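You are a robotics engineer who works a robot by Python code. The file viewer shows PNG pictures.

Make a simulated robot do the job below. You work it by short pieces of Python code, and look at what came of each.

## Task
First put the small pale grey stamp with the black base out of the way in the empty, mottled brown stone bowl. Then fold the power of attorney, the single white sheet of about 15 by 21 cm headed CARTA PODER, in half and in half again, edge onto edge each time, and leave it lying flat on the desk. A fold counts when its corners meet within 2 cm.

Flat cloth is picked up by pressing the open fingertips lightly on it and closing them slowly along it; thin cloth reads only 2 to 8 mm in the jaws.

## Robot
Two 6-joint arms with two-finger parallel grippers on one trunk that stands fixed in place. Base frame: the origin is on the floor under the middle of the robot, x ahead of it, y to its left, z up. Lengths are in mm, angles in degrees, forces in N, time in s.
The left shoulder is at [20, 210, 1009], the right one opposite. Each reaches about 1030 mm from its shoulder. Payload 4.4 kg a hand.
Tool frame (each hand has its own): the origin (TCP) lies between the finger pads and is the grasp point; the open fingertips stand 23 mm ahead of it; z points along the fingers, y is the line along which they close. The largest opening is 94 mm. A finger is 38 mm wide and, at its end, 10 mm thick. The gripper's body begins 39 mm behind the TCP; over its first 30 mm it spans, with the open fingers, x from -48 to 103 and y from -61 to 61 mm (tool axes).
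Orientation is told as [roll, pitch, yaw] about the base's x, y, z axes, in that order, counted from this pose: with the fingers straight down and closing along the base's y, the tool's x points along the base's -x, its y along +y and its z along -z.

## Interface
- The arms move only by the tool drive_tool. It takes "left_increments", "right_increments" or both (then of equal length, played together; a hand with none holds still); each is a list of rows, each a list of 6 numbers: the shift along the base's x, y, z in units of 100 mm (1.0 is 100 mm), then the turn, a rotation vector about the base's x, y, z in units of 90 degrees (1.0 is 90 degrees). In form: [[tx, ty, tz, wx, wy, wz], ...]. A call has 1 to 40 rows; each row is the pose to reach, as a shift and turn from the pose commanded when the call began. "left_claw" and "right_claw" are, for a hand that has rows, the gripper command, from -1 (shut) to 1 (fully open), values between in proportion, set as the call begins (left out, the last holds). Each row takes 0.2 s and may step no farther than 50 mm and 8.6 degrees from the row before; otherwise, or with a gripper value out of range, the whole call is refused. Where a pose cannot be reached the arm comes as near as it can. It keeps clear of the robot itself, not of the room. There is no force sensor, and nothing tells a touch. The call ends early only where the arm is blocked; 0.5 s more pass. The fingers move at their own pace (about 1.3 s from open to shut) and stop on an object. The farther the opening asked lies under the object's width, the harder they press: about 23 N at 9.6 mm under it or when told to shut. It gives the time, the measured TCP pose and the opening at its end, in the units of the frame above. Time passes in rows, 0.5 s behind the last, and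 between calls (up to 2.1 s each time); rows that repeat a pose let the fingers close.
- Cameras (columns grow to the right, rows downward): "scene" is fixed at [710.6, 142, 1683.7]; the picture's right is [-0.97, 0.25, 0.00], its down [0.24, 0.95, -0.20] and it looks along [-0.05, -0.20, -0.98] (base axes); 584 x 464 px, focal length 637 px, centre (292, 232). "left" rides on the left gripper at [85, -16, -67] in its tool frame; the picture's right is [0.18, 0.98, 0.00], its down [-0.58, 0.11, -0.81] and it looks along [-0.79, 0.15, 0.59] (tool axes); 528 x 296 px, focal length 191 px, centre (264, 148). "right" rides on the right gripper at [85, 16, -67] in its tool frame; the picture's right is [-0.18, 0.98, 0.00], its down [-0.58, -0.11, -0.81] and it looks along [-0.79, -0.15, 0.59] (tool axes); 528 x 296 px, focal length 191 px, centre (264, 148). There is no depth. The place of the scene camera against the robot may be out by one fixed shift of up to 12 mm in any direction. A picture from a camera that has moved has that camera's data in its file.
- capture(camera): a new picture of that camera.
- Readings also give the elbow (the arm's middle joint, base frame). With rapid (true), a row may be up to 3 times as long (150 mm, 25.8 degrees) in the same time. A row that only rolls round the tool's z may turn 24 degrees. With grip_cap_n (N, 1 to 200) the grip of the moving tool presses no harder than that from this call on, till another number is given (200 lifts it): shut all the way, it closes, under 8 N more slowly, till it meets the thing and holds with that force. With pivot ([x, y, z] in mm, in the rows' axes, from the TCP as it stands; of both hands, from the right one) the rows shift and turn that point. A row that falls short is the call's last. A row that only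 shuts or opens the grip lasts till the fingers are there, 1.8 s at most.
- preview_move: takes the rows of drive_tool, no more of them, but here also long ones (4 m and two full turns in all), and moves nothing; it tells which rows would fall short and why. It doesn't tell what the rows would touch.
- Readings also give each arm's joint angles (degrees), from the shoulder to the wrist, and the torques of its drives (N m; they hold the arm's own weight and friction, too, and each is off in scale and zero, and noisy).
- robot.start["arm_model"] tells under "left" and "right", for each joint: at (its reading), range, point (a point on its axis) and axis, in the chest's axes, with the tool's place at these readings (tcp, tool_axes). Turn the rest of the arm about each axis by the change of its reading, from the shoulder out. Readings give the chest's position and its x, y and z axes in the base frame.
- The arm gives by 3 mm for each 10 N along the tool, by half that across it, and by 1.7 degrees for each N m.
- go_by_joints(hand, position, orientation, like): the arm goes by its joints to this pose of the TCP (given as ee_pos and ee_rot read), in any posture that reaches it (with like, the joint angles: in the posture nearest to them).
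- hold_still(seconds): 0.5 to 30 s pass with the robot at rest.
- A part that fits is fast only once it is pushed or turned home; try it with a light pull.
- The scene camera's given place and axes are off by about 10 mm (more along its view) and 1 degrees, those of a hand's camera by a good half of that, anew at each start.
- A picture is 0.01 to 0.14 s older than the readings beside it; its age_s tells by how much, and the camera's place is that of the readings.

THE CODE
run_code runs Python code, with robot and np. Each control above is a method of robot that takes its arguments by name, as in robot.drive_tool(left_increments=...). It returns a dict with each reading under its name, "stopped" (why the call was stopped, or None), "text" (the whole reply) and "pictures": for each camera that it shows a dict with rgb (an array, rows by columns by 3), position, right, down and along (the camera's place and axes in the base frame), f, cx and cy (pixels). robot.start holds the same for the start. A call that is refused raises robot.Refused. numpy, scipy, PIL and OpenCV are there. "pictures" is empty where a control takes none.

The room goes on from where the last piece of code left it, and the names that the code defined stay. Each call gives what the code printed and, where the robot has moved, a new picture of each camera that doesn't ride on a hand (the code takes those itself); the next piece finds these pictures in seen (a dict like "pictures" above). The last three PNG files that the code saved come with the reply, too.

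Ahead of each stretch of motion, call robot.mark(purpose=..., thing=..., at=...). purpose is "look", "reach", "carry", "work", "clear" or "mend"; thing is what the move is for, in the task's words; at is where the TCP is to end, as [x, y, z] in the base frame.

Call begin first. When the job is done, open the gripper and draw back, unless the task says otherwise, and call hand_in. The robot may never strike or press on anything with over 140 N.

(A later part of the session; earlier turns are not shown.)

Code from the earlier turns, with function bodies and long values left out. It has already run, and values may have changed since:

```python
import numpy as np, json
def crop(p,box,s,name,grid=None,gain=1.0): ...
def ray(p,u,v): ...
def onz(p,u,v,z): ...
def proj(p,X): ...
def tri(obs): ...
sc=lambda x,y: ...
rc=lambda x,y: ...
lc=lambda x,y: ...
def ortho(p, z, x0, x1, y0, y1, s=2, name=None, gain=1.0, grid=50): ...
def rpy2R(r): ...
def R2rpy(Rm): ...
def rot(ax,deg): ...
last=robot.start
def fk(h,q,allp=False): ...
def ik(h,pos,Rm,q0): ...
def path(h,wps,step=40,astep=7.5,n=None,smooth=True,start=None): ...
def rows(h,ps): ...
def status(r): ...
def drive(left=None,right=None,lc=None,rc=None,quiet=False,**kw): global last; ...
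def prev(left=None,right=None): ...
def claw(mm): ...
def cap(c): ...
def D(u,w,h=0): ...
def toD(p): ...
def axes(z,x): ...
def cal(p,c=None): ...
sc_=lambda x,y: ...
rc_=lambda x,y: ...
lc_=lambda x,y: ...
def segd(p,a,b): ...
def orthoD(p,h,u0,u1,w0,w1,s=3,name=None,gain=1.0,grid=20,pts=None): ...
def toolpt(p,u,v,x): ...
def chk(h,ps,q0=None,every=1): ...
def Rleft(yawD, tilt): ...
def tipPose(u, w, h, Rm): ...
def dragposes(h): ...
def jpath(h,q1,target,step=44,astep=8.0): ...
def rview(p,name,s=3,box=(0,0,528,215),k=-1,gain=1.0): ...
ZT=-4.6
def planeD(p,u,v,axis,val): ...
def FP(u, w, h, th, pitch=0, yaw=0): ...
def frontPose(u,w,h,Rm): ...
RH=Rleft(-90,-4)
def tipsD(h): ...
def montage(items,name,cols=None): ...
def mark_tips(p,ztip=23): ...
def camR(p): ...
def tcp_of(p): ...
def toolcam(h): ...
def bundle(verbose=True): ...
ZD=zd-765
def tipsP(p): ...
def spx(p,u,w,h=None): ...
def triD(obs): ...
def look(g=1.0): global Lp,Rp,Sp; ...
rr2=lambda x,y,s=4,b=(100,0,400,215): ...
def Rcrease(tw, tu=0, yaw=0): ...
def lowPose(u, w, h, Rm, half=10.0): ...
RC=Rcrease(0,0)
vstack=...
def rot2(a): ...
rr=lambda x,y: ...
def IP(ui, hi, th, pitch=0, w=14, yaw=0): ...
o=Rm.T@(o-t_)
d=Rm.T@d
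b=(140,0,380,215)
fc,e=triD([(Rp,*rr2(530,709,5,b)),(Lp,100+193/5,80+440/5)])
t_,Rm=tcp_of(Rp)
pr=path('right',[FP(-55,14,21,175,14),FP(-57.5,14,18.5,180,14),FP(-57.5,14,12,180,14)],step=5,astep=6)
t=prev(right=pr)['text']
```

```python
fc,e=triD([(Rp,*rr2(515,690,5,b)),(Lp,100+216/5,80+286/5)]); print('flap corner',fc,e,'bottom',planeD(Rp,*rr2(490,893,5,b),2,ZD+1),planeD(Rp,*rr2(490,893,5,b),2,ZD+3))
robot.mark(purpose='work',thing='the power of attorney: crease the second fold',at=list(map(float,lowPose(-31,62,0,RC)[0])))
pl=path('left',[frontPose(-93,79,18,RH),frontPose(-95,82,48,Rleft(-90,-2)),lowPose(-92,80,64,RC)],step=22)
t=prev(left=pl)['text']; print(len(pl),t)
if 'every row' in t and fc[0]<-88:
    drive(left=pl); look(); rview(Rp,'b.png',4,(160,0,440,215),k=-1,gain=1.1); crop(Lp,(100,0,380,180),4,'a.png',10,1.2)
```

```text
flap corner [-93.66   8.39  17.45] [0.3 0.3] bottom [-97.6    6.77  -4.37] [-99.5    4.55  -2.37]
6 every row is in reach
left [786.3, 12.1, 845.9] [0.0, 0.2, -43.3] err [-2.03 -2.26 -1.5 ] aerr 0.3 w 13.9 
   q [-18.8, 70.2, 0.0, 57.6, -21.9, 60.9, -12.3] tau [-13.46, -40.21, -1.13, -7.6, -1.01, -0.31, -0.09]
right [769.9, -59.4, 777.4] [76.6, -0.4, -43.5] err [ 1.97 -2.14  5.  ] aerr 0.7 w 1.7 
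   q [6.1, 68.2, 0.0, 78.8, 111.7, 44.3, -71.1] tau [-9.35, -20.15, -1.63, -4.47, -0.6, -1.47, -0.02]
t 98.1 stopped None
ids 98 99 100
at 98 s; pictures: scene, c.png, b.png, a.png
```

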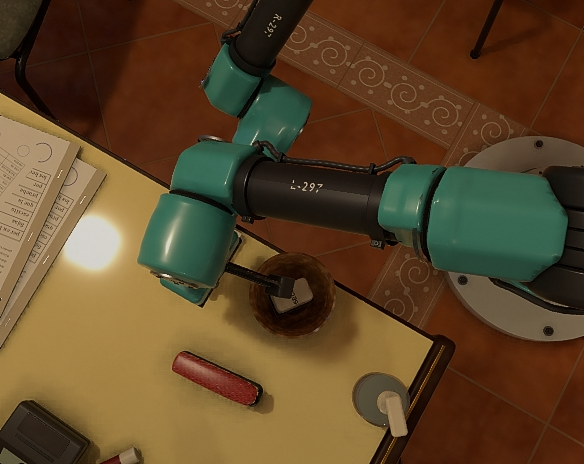

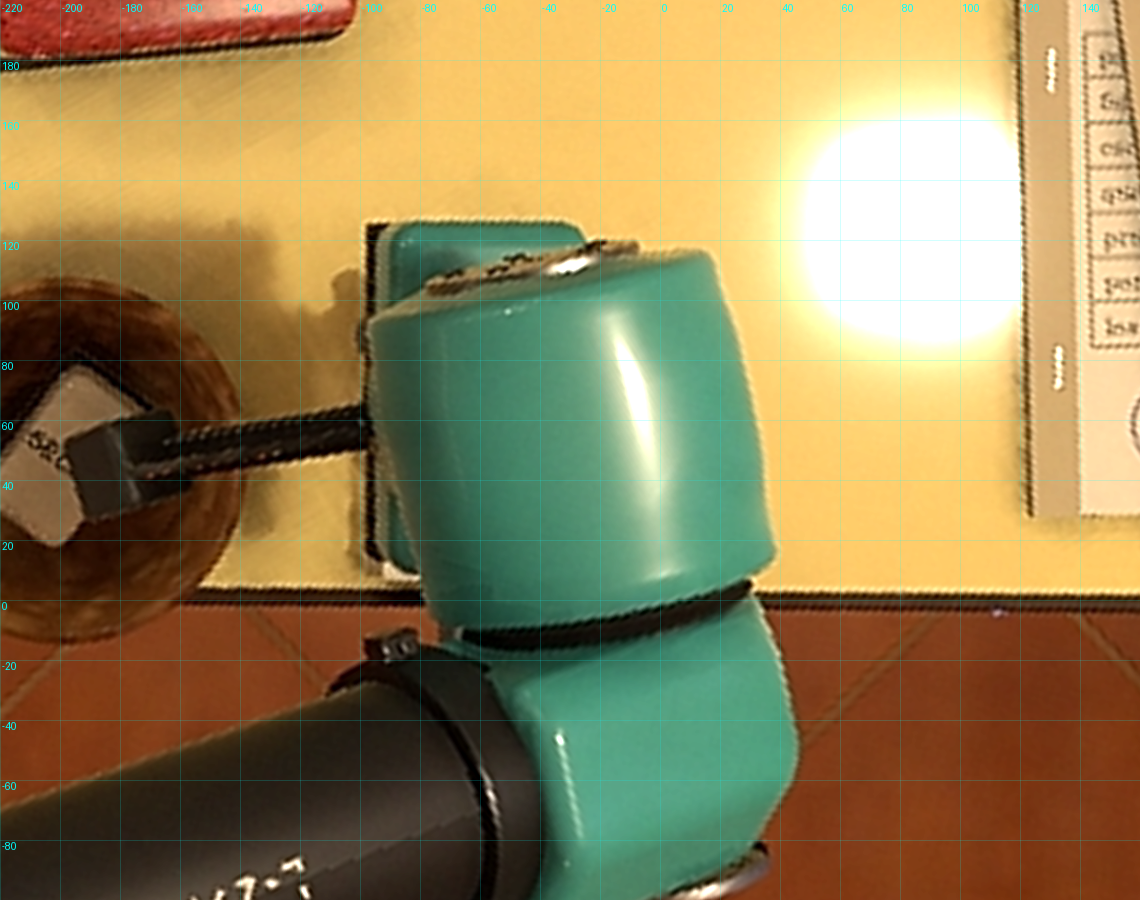

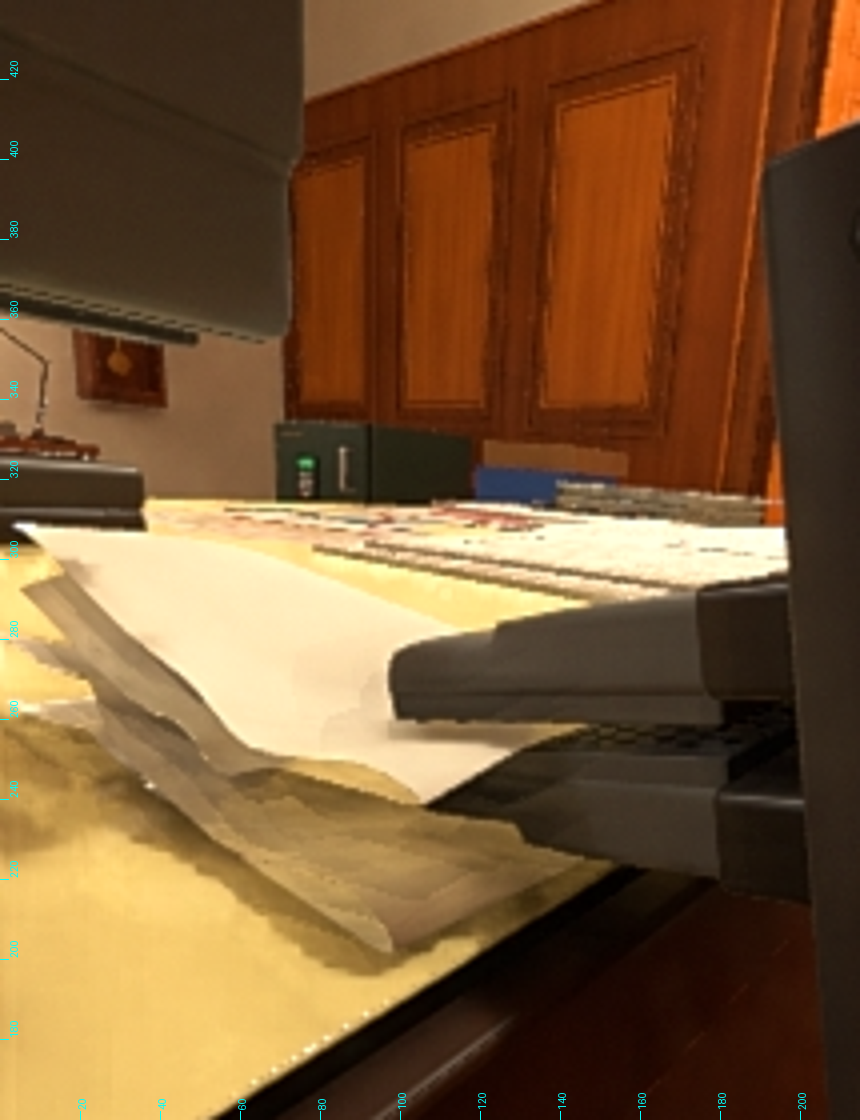

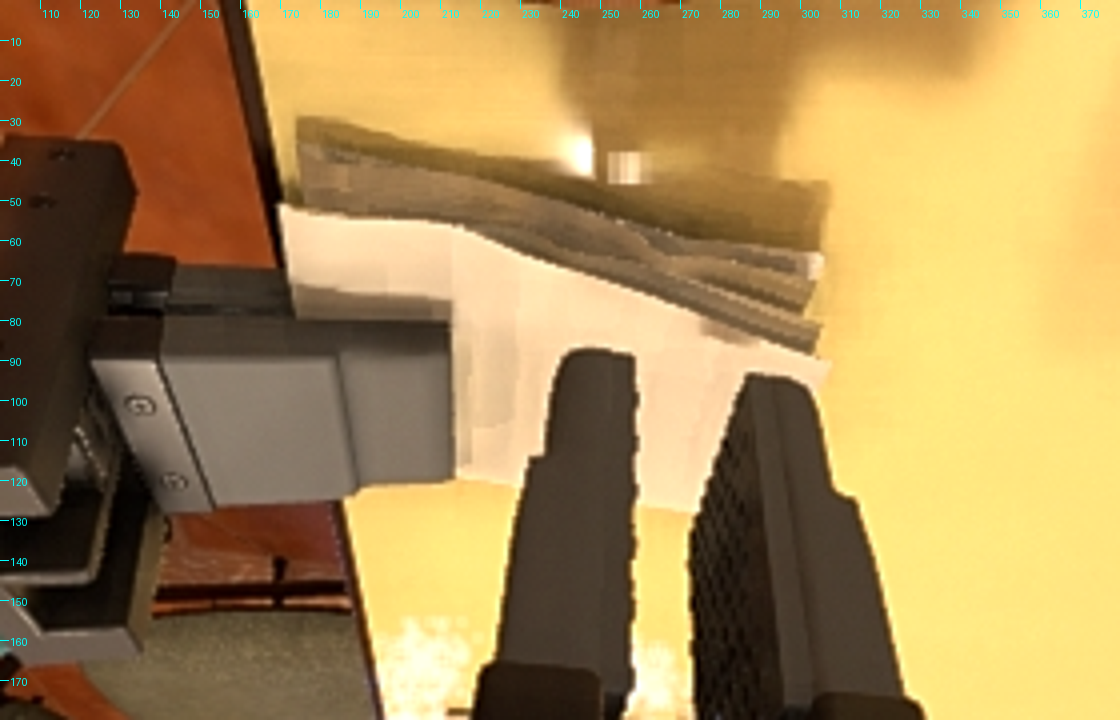

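```python
R3c=Rcrease(4,0.3)
pl=path('left',[lowPose(-66,89,46,Rcrease(2,0)),lowPose(-47,92,25,R3c),lowPose(-35,92,10,R3c)],step=14)
t=prev(left=pl+[lowPose(-33,92,-8,R3c,17)])['text']; print(len(pl),t)
if 'every row' in t:
    drive(left=pl); look(); rview(Rp,'b.png',5,(170,0,370,215),k=-1,gain=1.1); crop(Lp,(60,0,400,180),3,'a.png',10,1.2); print(tipsD('left'))
    print('nose',[planeD(Lp,266,v,2,ZD+6).round(1).tolist() for v in(115,120,125,130)])
```

```text
8 every row is in reach
left [834.7, -18.9, 794.6] [4.1, -0.3, -43.3] err [-2.05 -1.65  0.46] aerr 0.2 w 13.9 
   q [-19.0, 86.1, 0.0, 31.2, -24.2, 69.4, -14.9] tau [-14.05, -42.1, -1.1, -8.21, -1.13, -0.47, -0.06]
right [769.9, -59.4, 777.4] [76.5, -0.3, -43.5] err [ 1.97 -2.14  5.  ] aerr 0.6 w 1.7 
   q [6.1, 68.2, 0.0, 78.7, 111.6, 44.3, -70.9] tau [-9.28, -19.15, -1.62, -4.94, -0.68, -1.52, -0.29]
t 100.2 stopped None
ids 101 102 103
(array([-16.36,  89.5 ,  11.36]), array([-54.36,  89.37,  11.16]))
nose [[-29.0, 92.5, 0.6], [-24.3, 93.4, 0.6], [-19.2, 94.4, 0.6], [-13.9, 95.5, 0.6]]
at 100 s; pictures: scene, c.png, b.png, a.png
```

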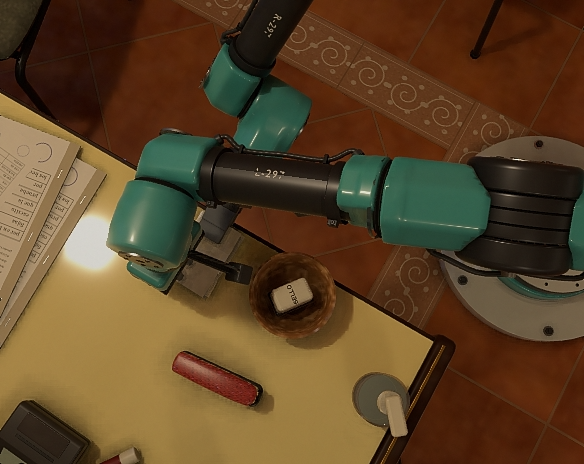

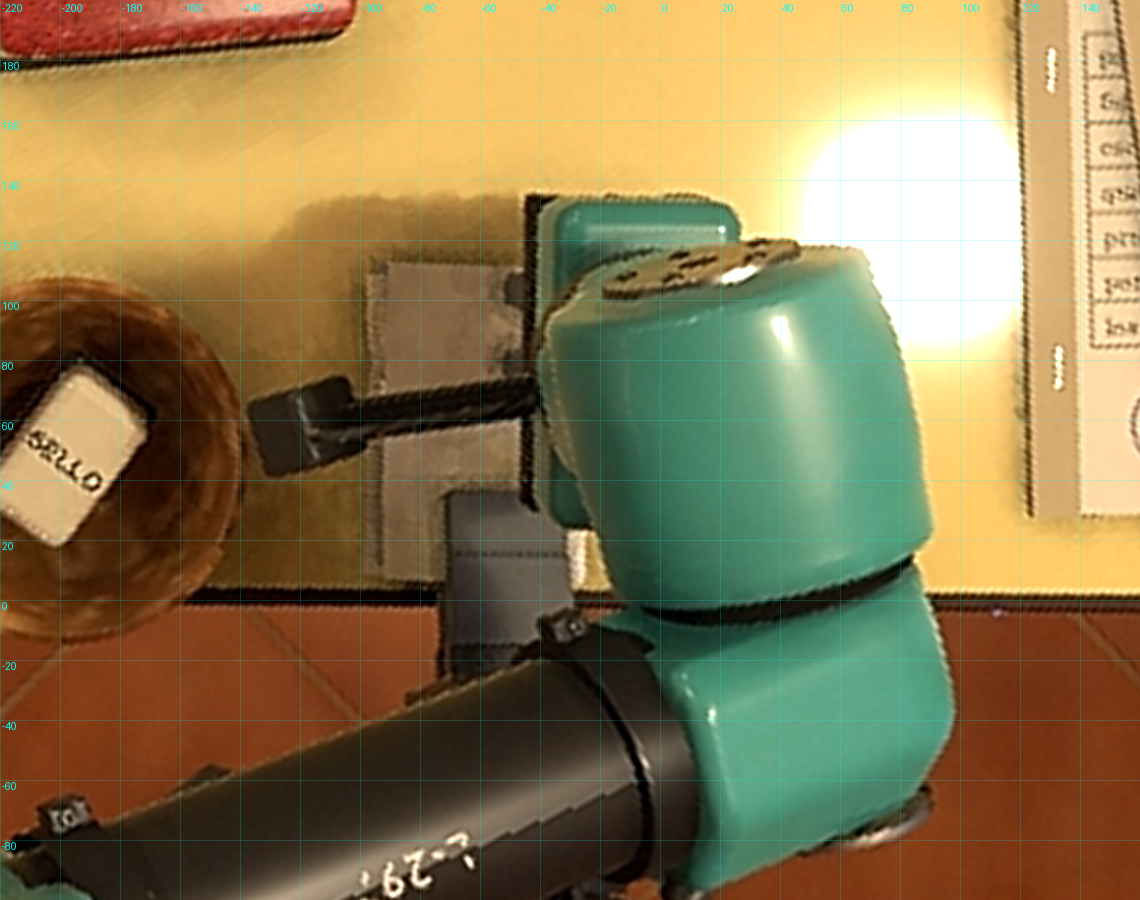

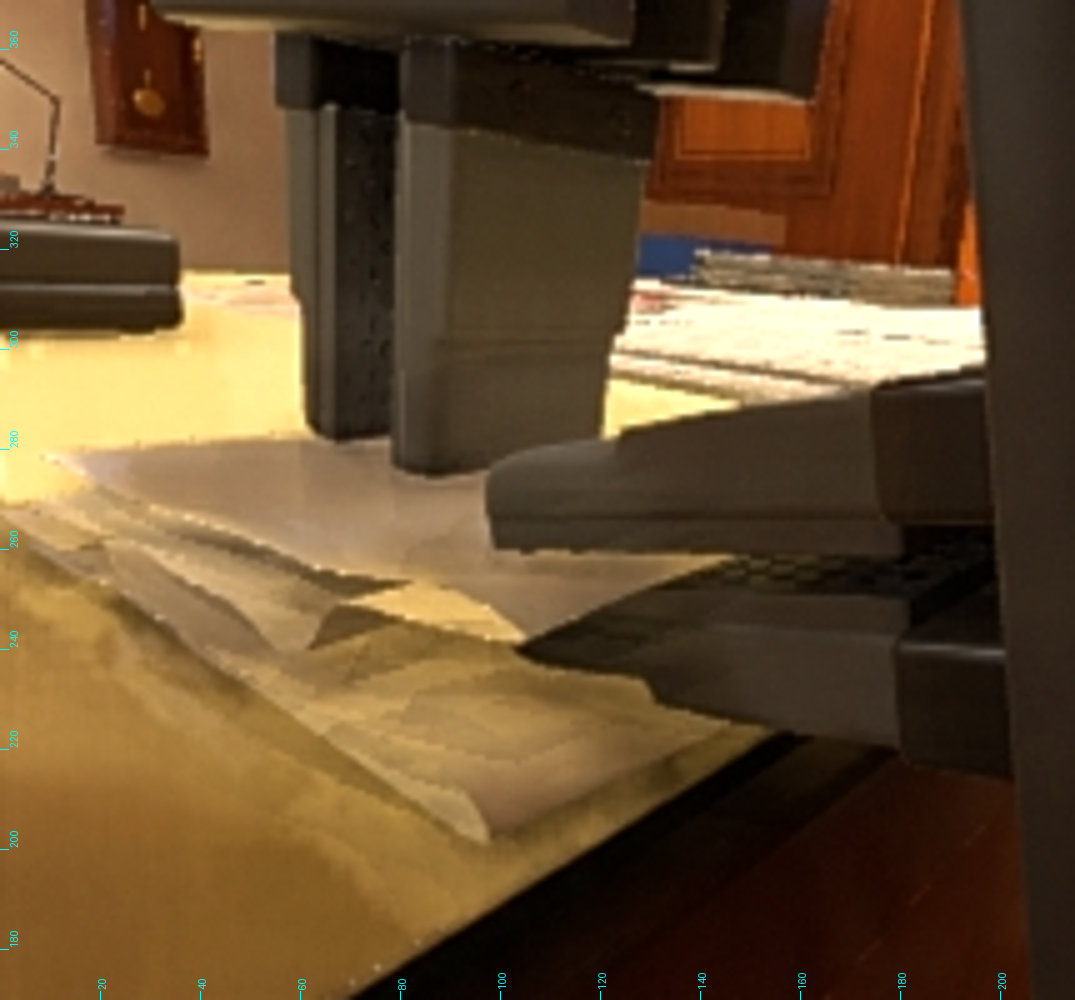

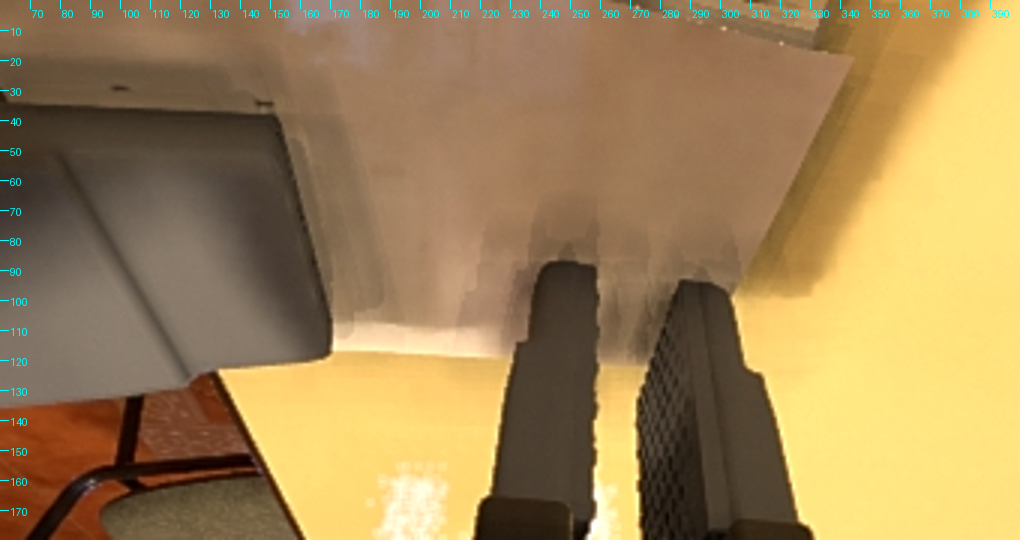

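```python
drive(left=path('left',[lowPose(-33,93,3,R3c,17),lowPose(-33,93,-9,R3c,17)],n=4),quiet=True); print(tipsD('left'))
Ra=cap('right'); rview(Ra,'_1.png',5,(190,0,320,215),k=-1,gain=1.1)
robot.mark(purpose='clear',thing='the power of attorney: draw the jaws out of the fold',at=list(map(float,FP(-52,-55,26,180)[0])))
drive(right=[FP(-55,14,18,180,14),FP(-54.5,14,21.5,180,14)],quiet=True)
drive(right=[FP(-54.5,13.5,22,180,14)],rc=claw(7),quiet=True)
drive(right=path('right',[FP(-54.5,-20,23,180,12),FP(-52,-55,26,180,10)],step=16))
look(); rview(Rp,'_2.png',5,(190,0,320,215),k=-1,gain=1.1); vstack(['_1.png','_2.png'],'b.png'); crop(Lp,(0,0,400,180),3,'a.png',10,1.2)
```

```text
(array([-14.03,  90.6 ,   2.12]), array([-52.03,  90.6 ,   1.98]))
left [837.2, -19.5, 785.4] [3.7, -0.3, -43.3] err [-1.69 -1.59  9.77] aerr 0.4 w 14.2 
   q [-18.8, 88.4, 0.0, 27.2, -23.6, 70.9, -15.9] tau [-7.26, -28.31, -1.32, -2.79, -0.28, -0.56, -0.07]
right [723.8, -110.0, 787.7] [80.0, -0.3, -43.5] err [-0.62  1.1   1.3 ] aerr 0.3 w 7.7 
   q [11.4, 64.0, 0.0, 87.9, 111.4, 51.9, -76.6] tau [-11.5, -26.27, -1.39, -9.36, 0.97, 1.46, 0.0]
t 105.2 stopped None
ids 105 106 107
at 105 s; pictures: scene, c.png, b.png, a.png
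```

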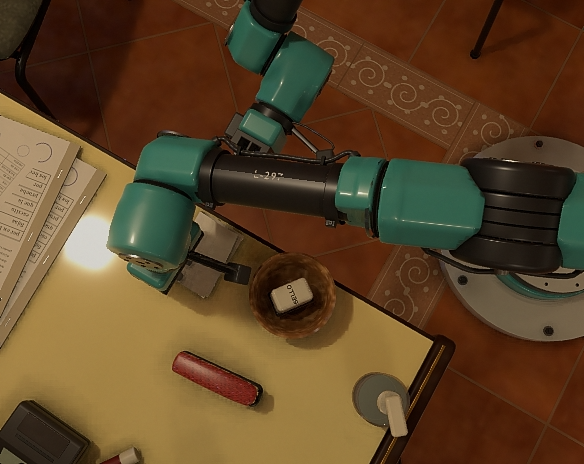

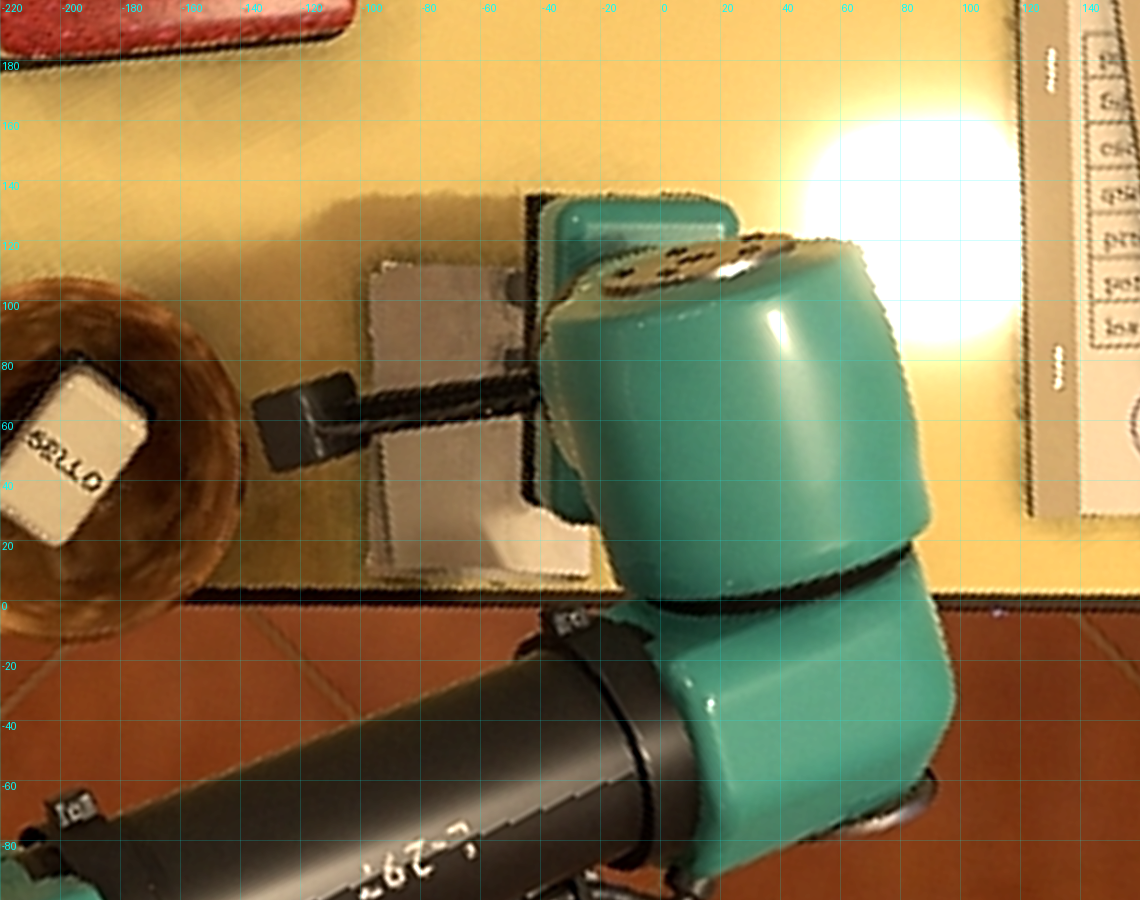

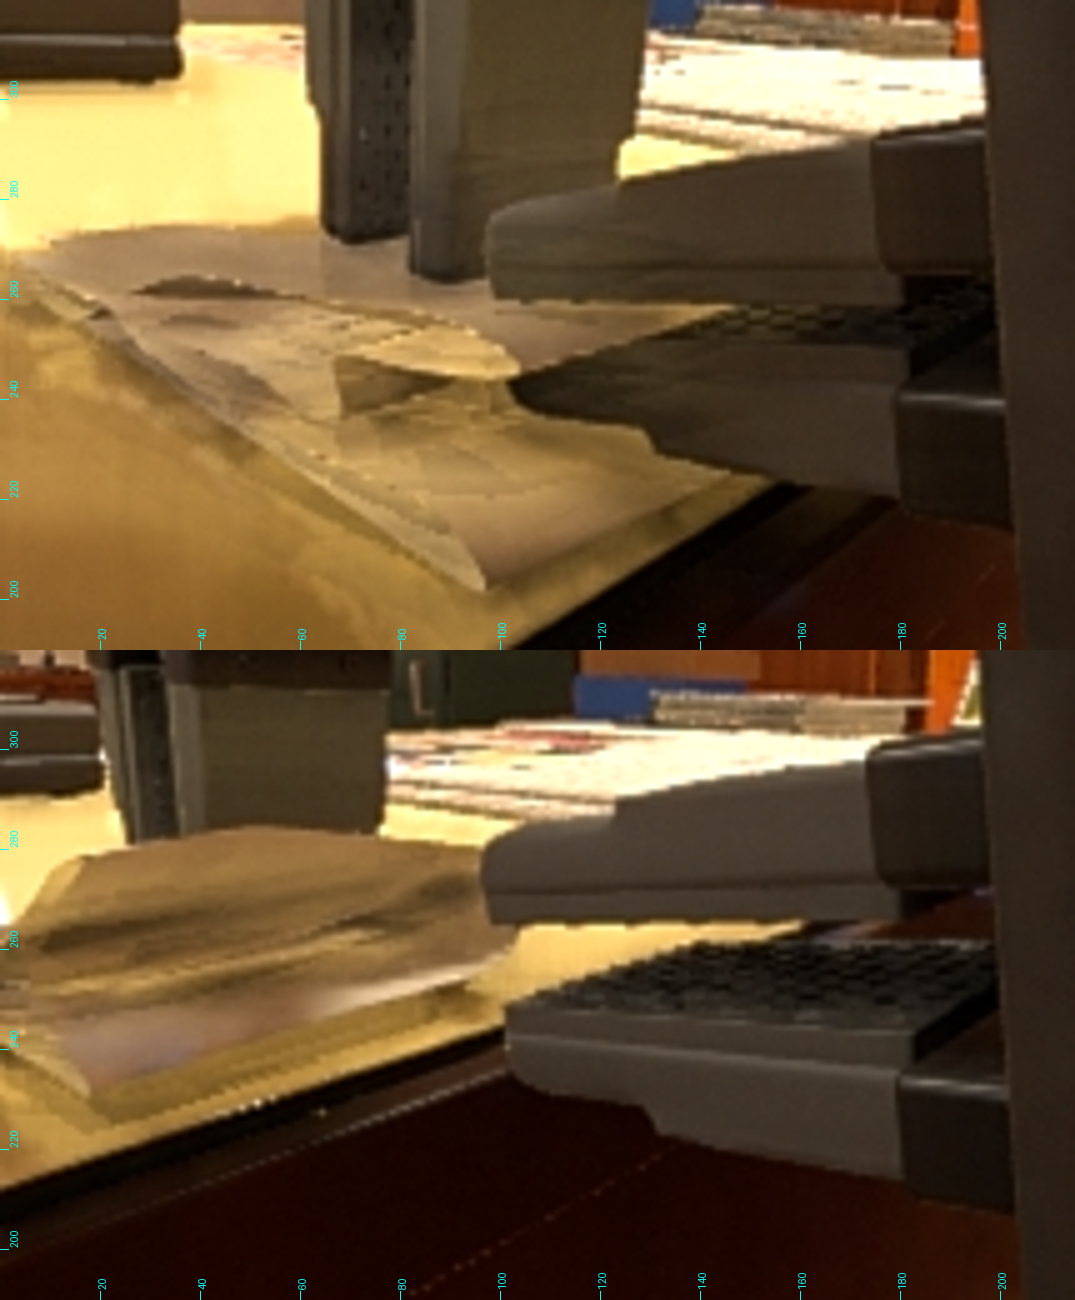

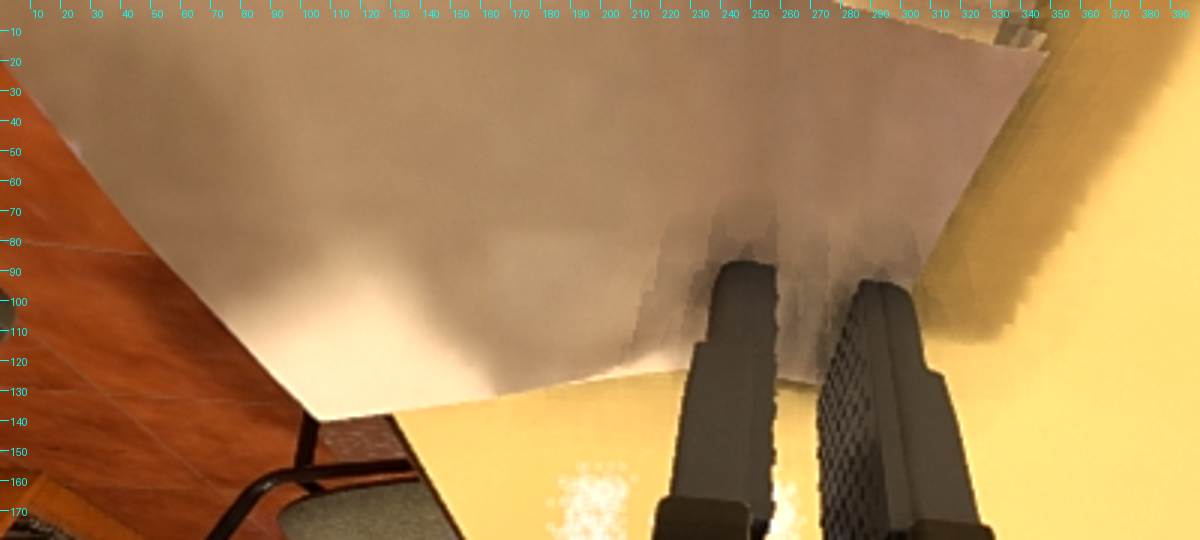

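```python
b=(190,0,320,215)
print('top near corner',planeD(Rp,*rr2(80,858-650,5,b),1,10)-[0,0,ZD],'top mid',planeD(Rp,*rr2(260,826-650,5,b),1,9)-[0,0,ZD],'bottom',planeD(Rp,*rr2(90,1097-650,5,b),1,7)-[0,0,ZD])
robot.mark(purpose='work',thing='the power of attorney: hold the flap down at its corner',at=list(map(float,FP(-92,3,15,180)[0])))
pr=path('right',[FP(-74,-42,47,180,13),FP(-89,-2,49,180,14),FP(-91,3,34,180,14),FP(-92,3,13,180,14)],step=19)
t=prev(right=pr)['text']; print(len(pr),t)
if 'every row' in t:
    drive(right=pr,rc=-1); look(); rview(Rp,'b.png',5,(170,0,340,215),k=-1,gain=1.1); crop(Lp,(0,0,400,180),3,'a.png',10,1.2); print(toD(last['right_ee_pos'])-[0,0,ZT])
```

```text
top near corner [-94.36  10.    33.04] top mid [-73.38   9.    34.89] bottom [-97.85   7.     5.03]
8 every row is in reach
left [837.1, -19.5, 785.4] [3.8, -0.3, -43.3] err [-1.79 -1.59  9.77] aerr 0.3 w 14.2 
   q [-18.8, 88.5, 0.0, 27.1, -23.7, 70.9, -15.9] tau [-7.38, -28.1, -1.2, -2.98, -0.27, -0.51, -0.05]
right [737.1, -42.3, 775.0] [76.3, -0.1, -43.6] err [ 1.77 -0.8   1.6 ] aerr 0.3 w 0.0 
   q [5.5, 67.1, 0.0, 85.5, 117.1, 46.1, -78.1] tau [-8.25, -20.08, -1.11, -5.71, 0.0, -1.53, 0.12]
t 106.9 stopped None
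ids 108 109 110
[-90.16   3.63  14.6 ]
at 107 s; pictures: scene, c.png, b.png, a.png
```

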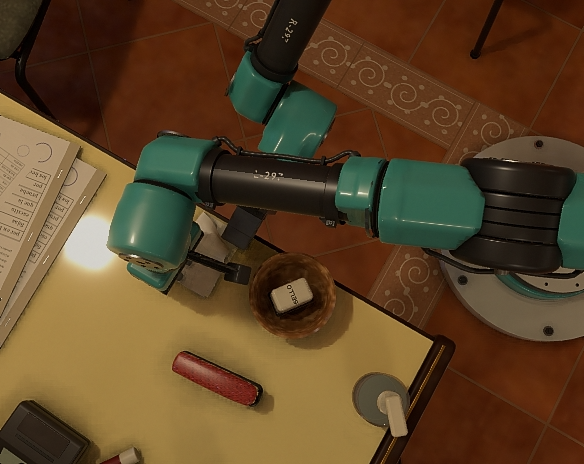

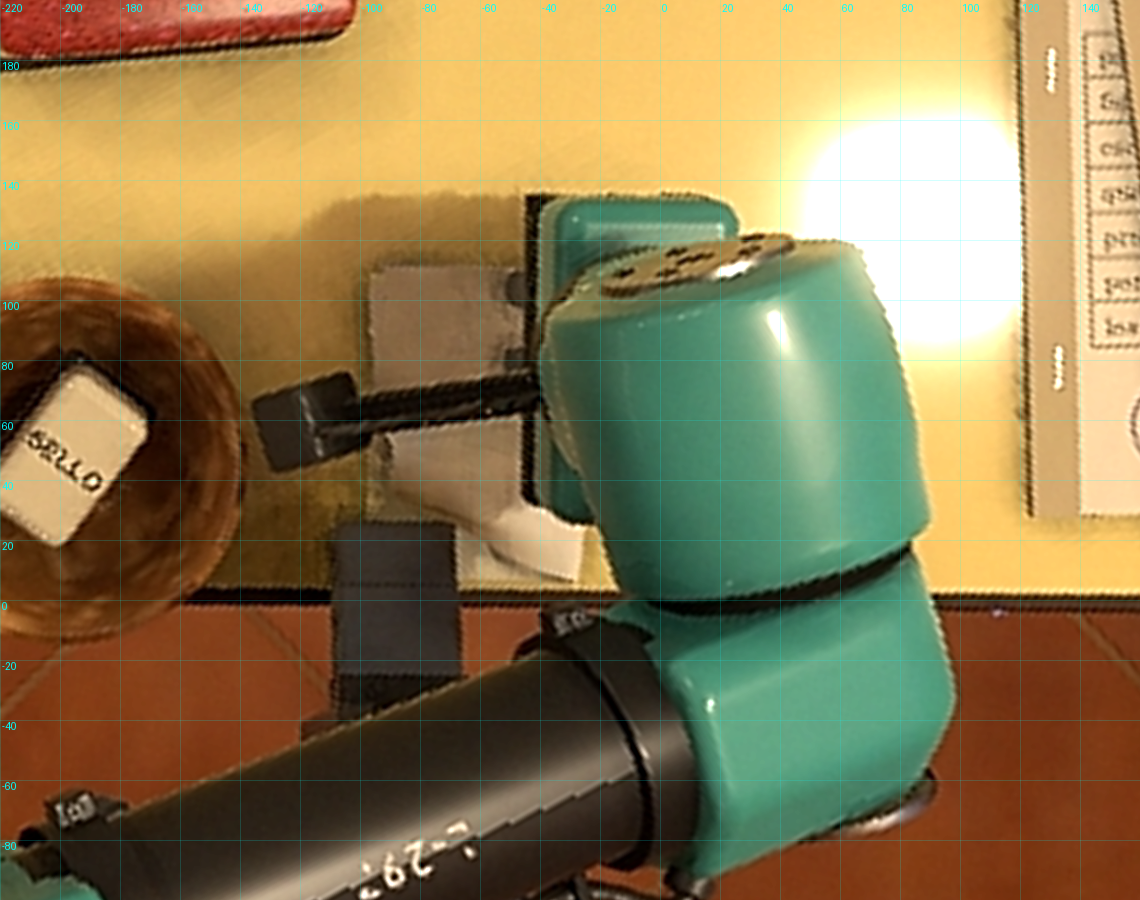

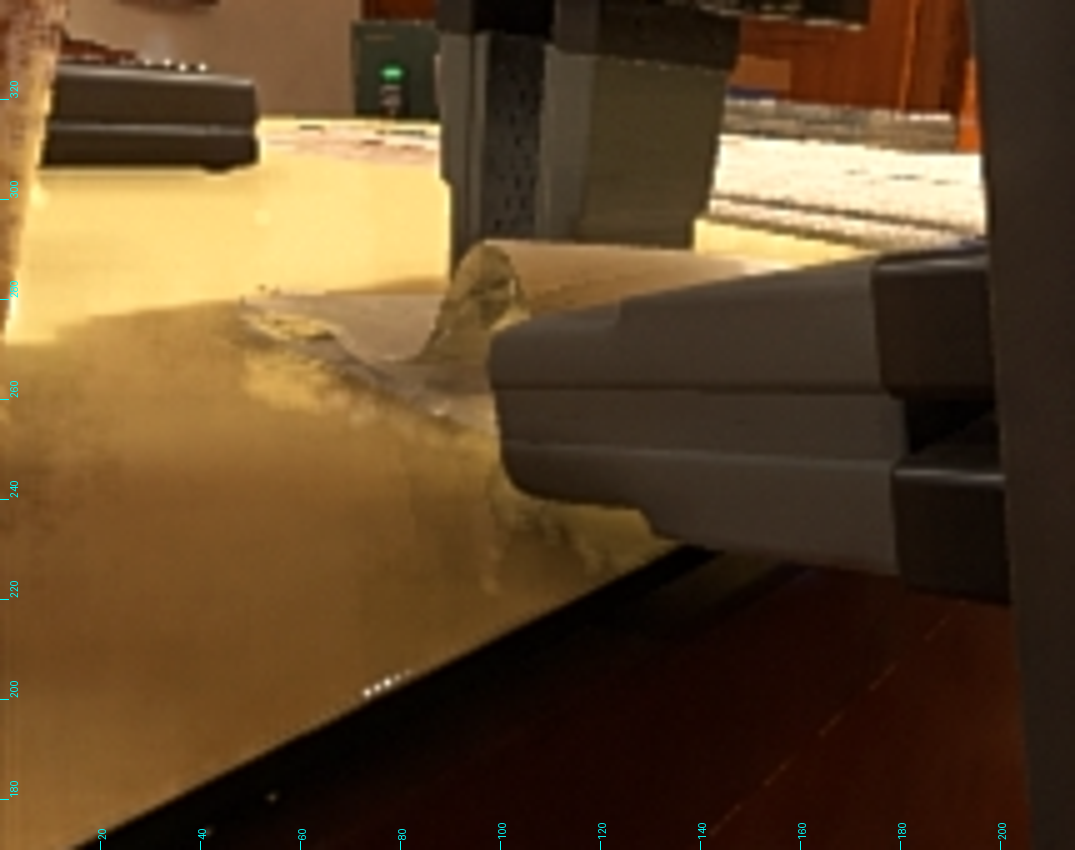

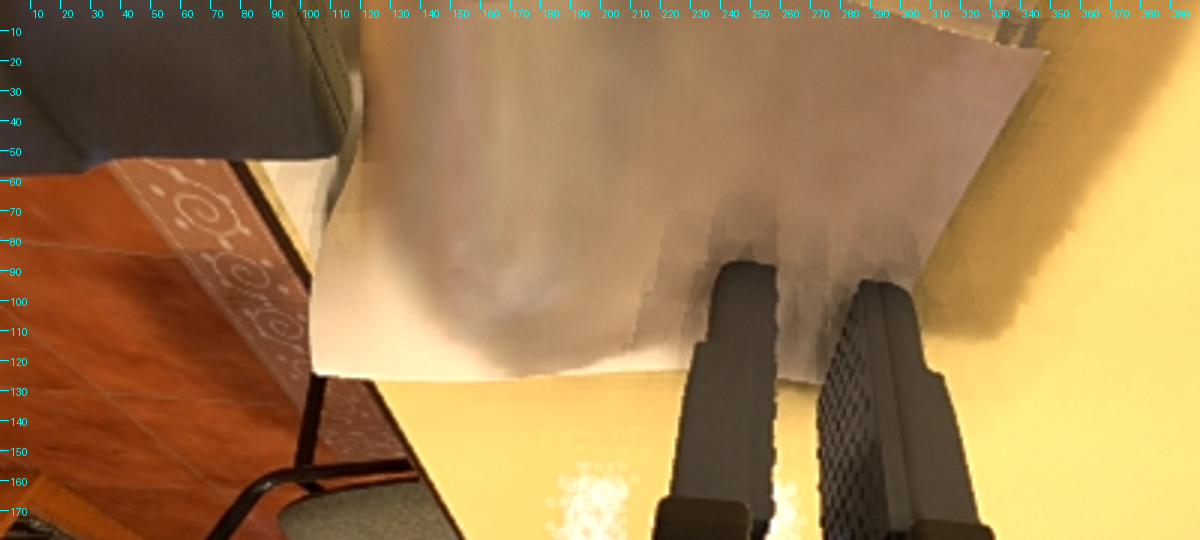

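```python
robot.mark(purpose='mend',thing='the power of attorney: free the caught edge of the flap',at=list(map(float,FP(-88,-35,62,180)[0])))
pr=path('right',[FP(-91,1,21,180,14),FP(-90,-24,28,180,14),FP(-88,-35,62,180,14)],step=15)
drive(right=pr); look(); rview(Rp,'b.png',5,(150,0,340,215),k=-1,gain=1.1); crop(Lp,(0,0,400,180),3,'a.png',10,1.2)
```

```text
left [837.1, -19.5, 785.4] [3.7, -0.3, -43.3] err [-1.79 -1.59  9.77] aerr 0.4 w 14.2 
   q [-18.8, 88.4, 0.0, 27.1, -23.6, 71.0, -15.9] tau [-7.62, -28.13, -1.3, -3.03, -0.25, -0.7, -0.1]
right [712.3, -73.4, 821.7] [75.8, 0.1, -43.6] err [ 0.23 -1.59 -0.7 ] aerr 0.2 w 0.0 
   q [6.8, 59.8, 0.0, 92.8, 115.6, 46.3, -77.4] tau [-11.08, -25.08, -2.26, -9.17, 0.94, 1.35, -0.02]
t 108.9 stopped None
ids 111 112 113
at 109 s; pictures: scene, c.png, b.png, a.png
```

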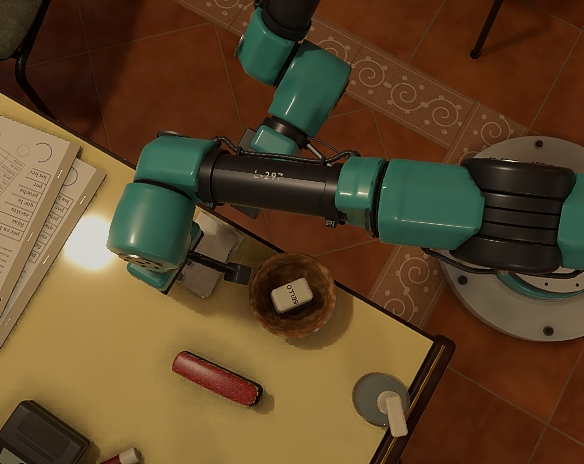

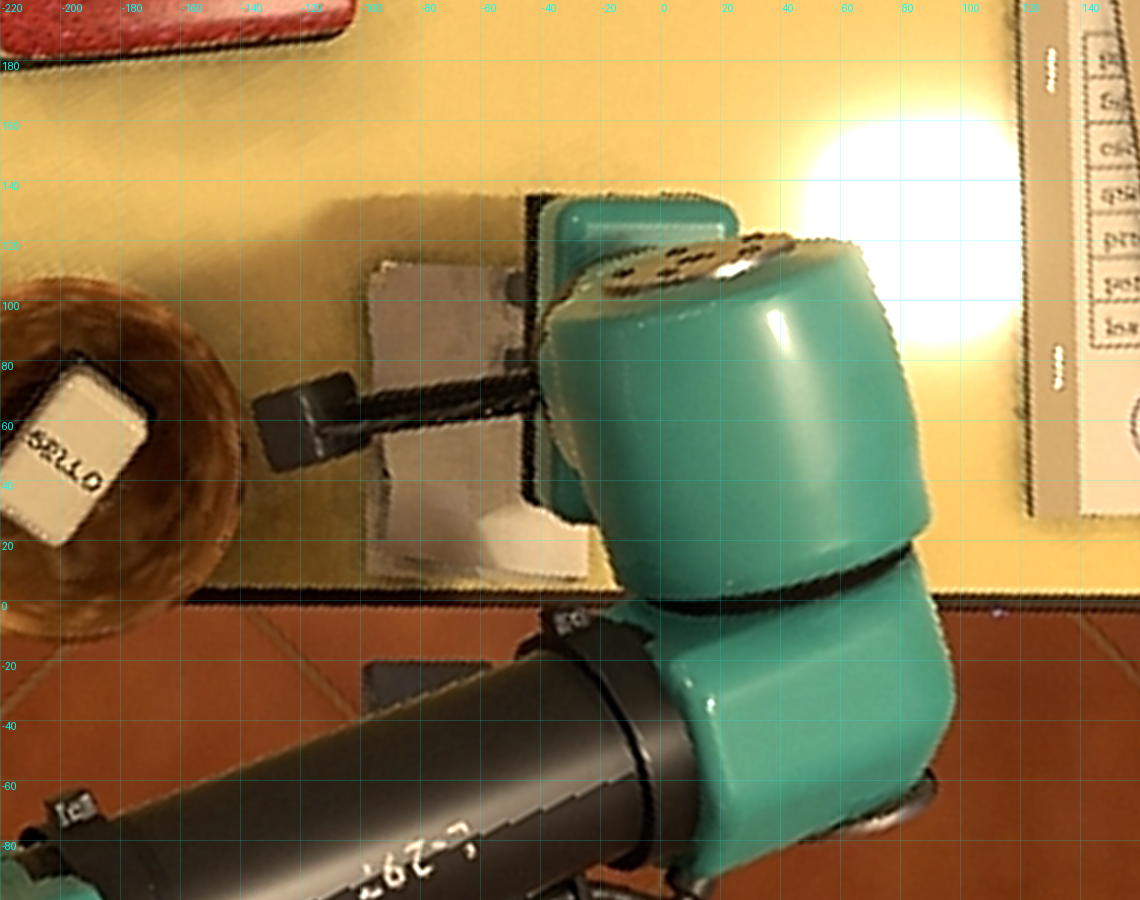

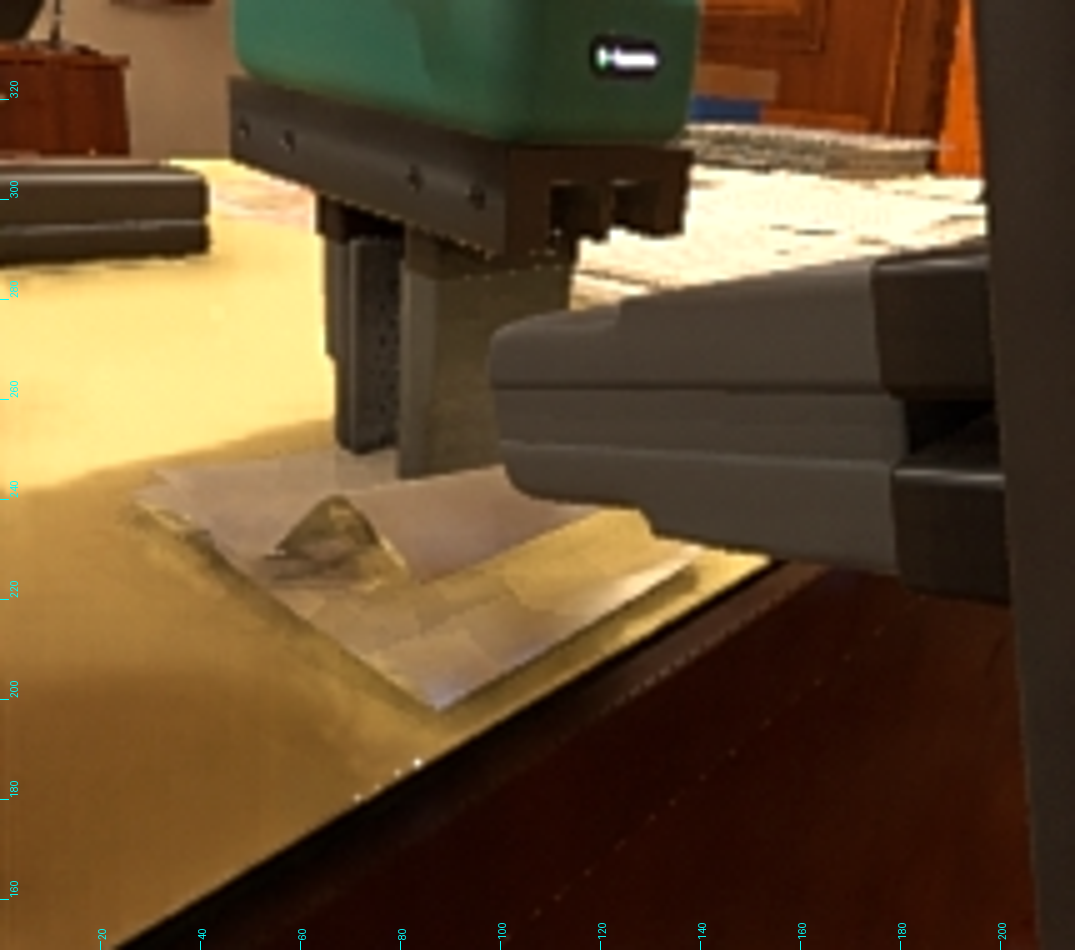

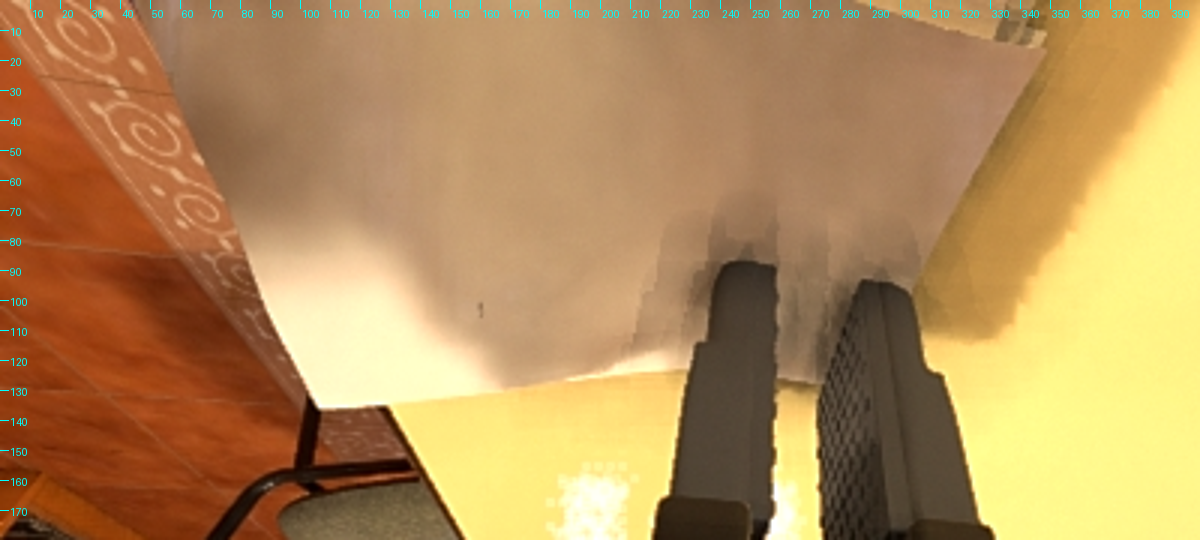

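```python
R30,L30,S30=Rp,Lp,Sp
b=(150,0,340,215)
print('corner',triD([(Rp,*rr2(412,583,5,b)),(Sp,*spx(Sp,-92,13))]))
print('apex',triD([(Rp,*rr2(338,497,5,b)),(Sp,*spx(Sp,-90,40))]))
print('valley',planeD(Rp,*rr2(272,558,5,b),0,-95)-[0,0,ZD])
print('bottom corner',planeD(Rp,*rr2(438,710,5,b),0,-98)-[0,0,ZD],'edge',planeD(Rp,*rr2(690,565,5,b),1,7)-[0,0,ZD],'top edge',planeD(Rp,*rr2(590,510,5,b),1,9)-[0,0,ZD])
print('nose near',triD([(Lp,106,136.3),(Sp,*spx(Sp,-24.5,8))]))
rview(Rp,'b.png',10,(185,20,265,150),k=-1,gain=1.4); orthoD(cal(Sp),ZD,-120,0,-10,130,7,'c.png',1.7,grid=10)
```

```text
corner (array([-95.58,  15.65,  21.16]), array([0.3, 0.3]))
apex (array([-92.82,  41.62,  25.03]), array([1.3, 1.3]))
valley [-95.    56.78   9.44]
bottom corner [-98.     7.01   4.67] edge [-39.63   7.     6.08] top edge [-65.94   9.    25.56]
nose near (array([-31.14,  10.89,  26.99]), array([0.6, 0.6]))
at 109 s; pictures: b.png, c.png
```

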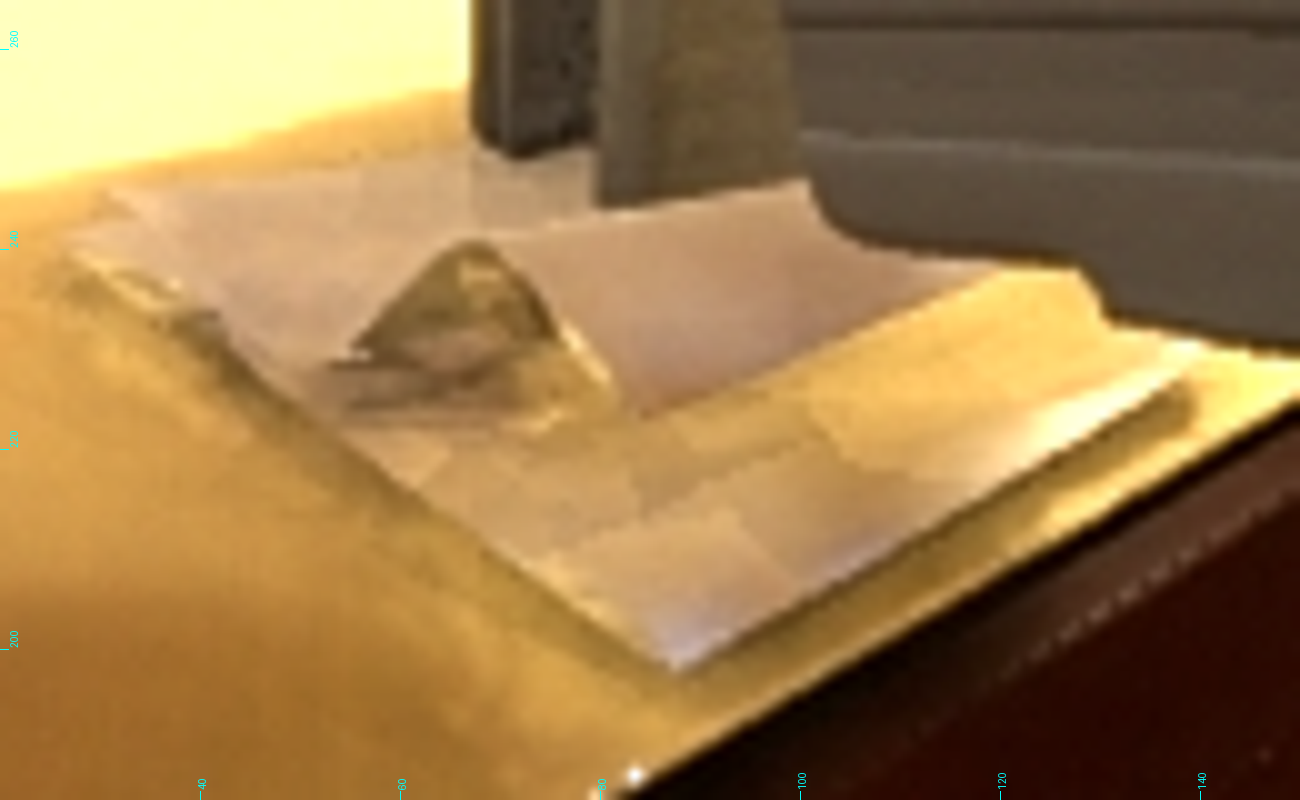

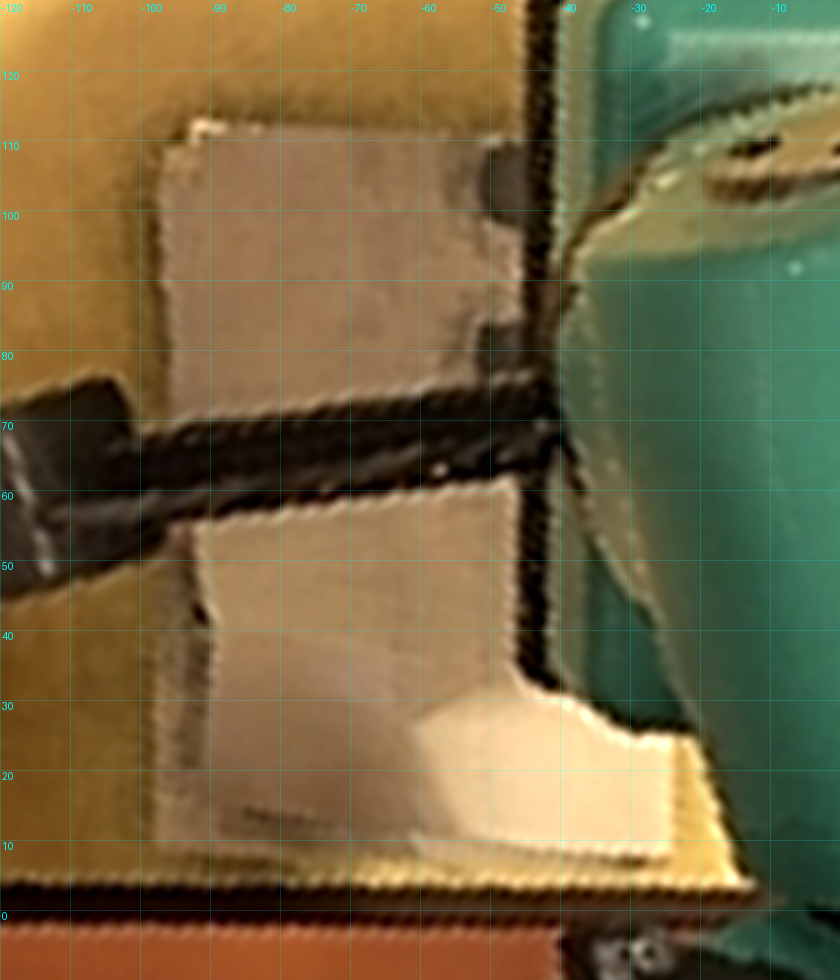

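```python
robot.mark(purpose='mend',thing='the power of attorney: smooth the ridge and hold the flap down',at=list(map(float,FP(-91,13,15,180)[0])))
pr=path('right',[FP(-89,0,62,180,14),FP(-90,23,53,180,14),FP(-90.5,22,40,180,14),FP(-91,17,27,180,14)],step=16)
t=prev(right=pr+[FP(-91,13,11,180,14)])['text']; print(len(pr),t)
if 'every row' in t:
    drive(right=pr); look(); rview(Rp,'b.png',6,(170,0,320,200),k=-1,gain=1.3); crop(Lp,(0,0,400,180),3,'a.png',10,1.2); print(toD(last['right_ee_pos'])-[0,0,ZT])
    orthoD(cal(Sp),ZD,-130,0,-20,130,6,'c.png',1.7,grid=10)
```

```text
8 every row is in reach
left [837.1, -19.5, 785.4] [3.7, -0.3, -43.3] err [-1.79 -1.59  9.77] aerr 0.4 w 14.2 
   q [-18.8, 88.4, 0.0, 27.2, -23.6, 70.9, -15.9] tau [-7.49, -27.98, -0.93, -3.31, -0.34, -0.62, -0.04]
right [745.7, -33.5, 788.3] [75.8, 0.1, -43.6] err [ 0.01 -1.47  0.9 ] aerr 0.2 w 0.0 
   q [4.2, 66.5, 0.0, 84.2, 116.8, 44.4, -75.9] tau [-11.61, -26.41, -1.24, -9.76, 1.17, 1.34, -0.01]
t 110.8 stopped None
ids 114 115 116
[-89.98  15.94  27.9 ]
at 111 s; pictures: scene, b.png, a.png, c.png
```

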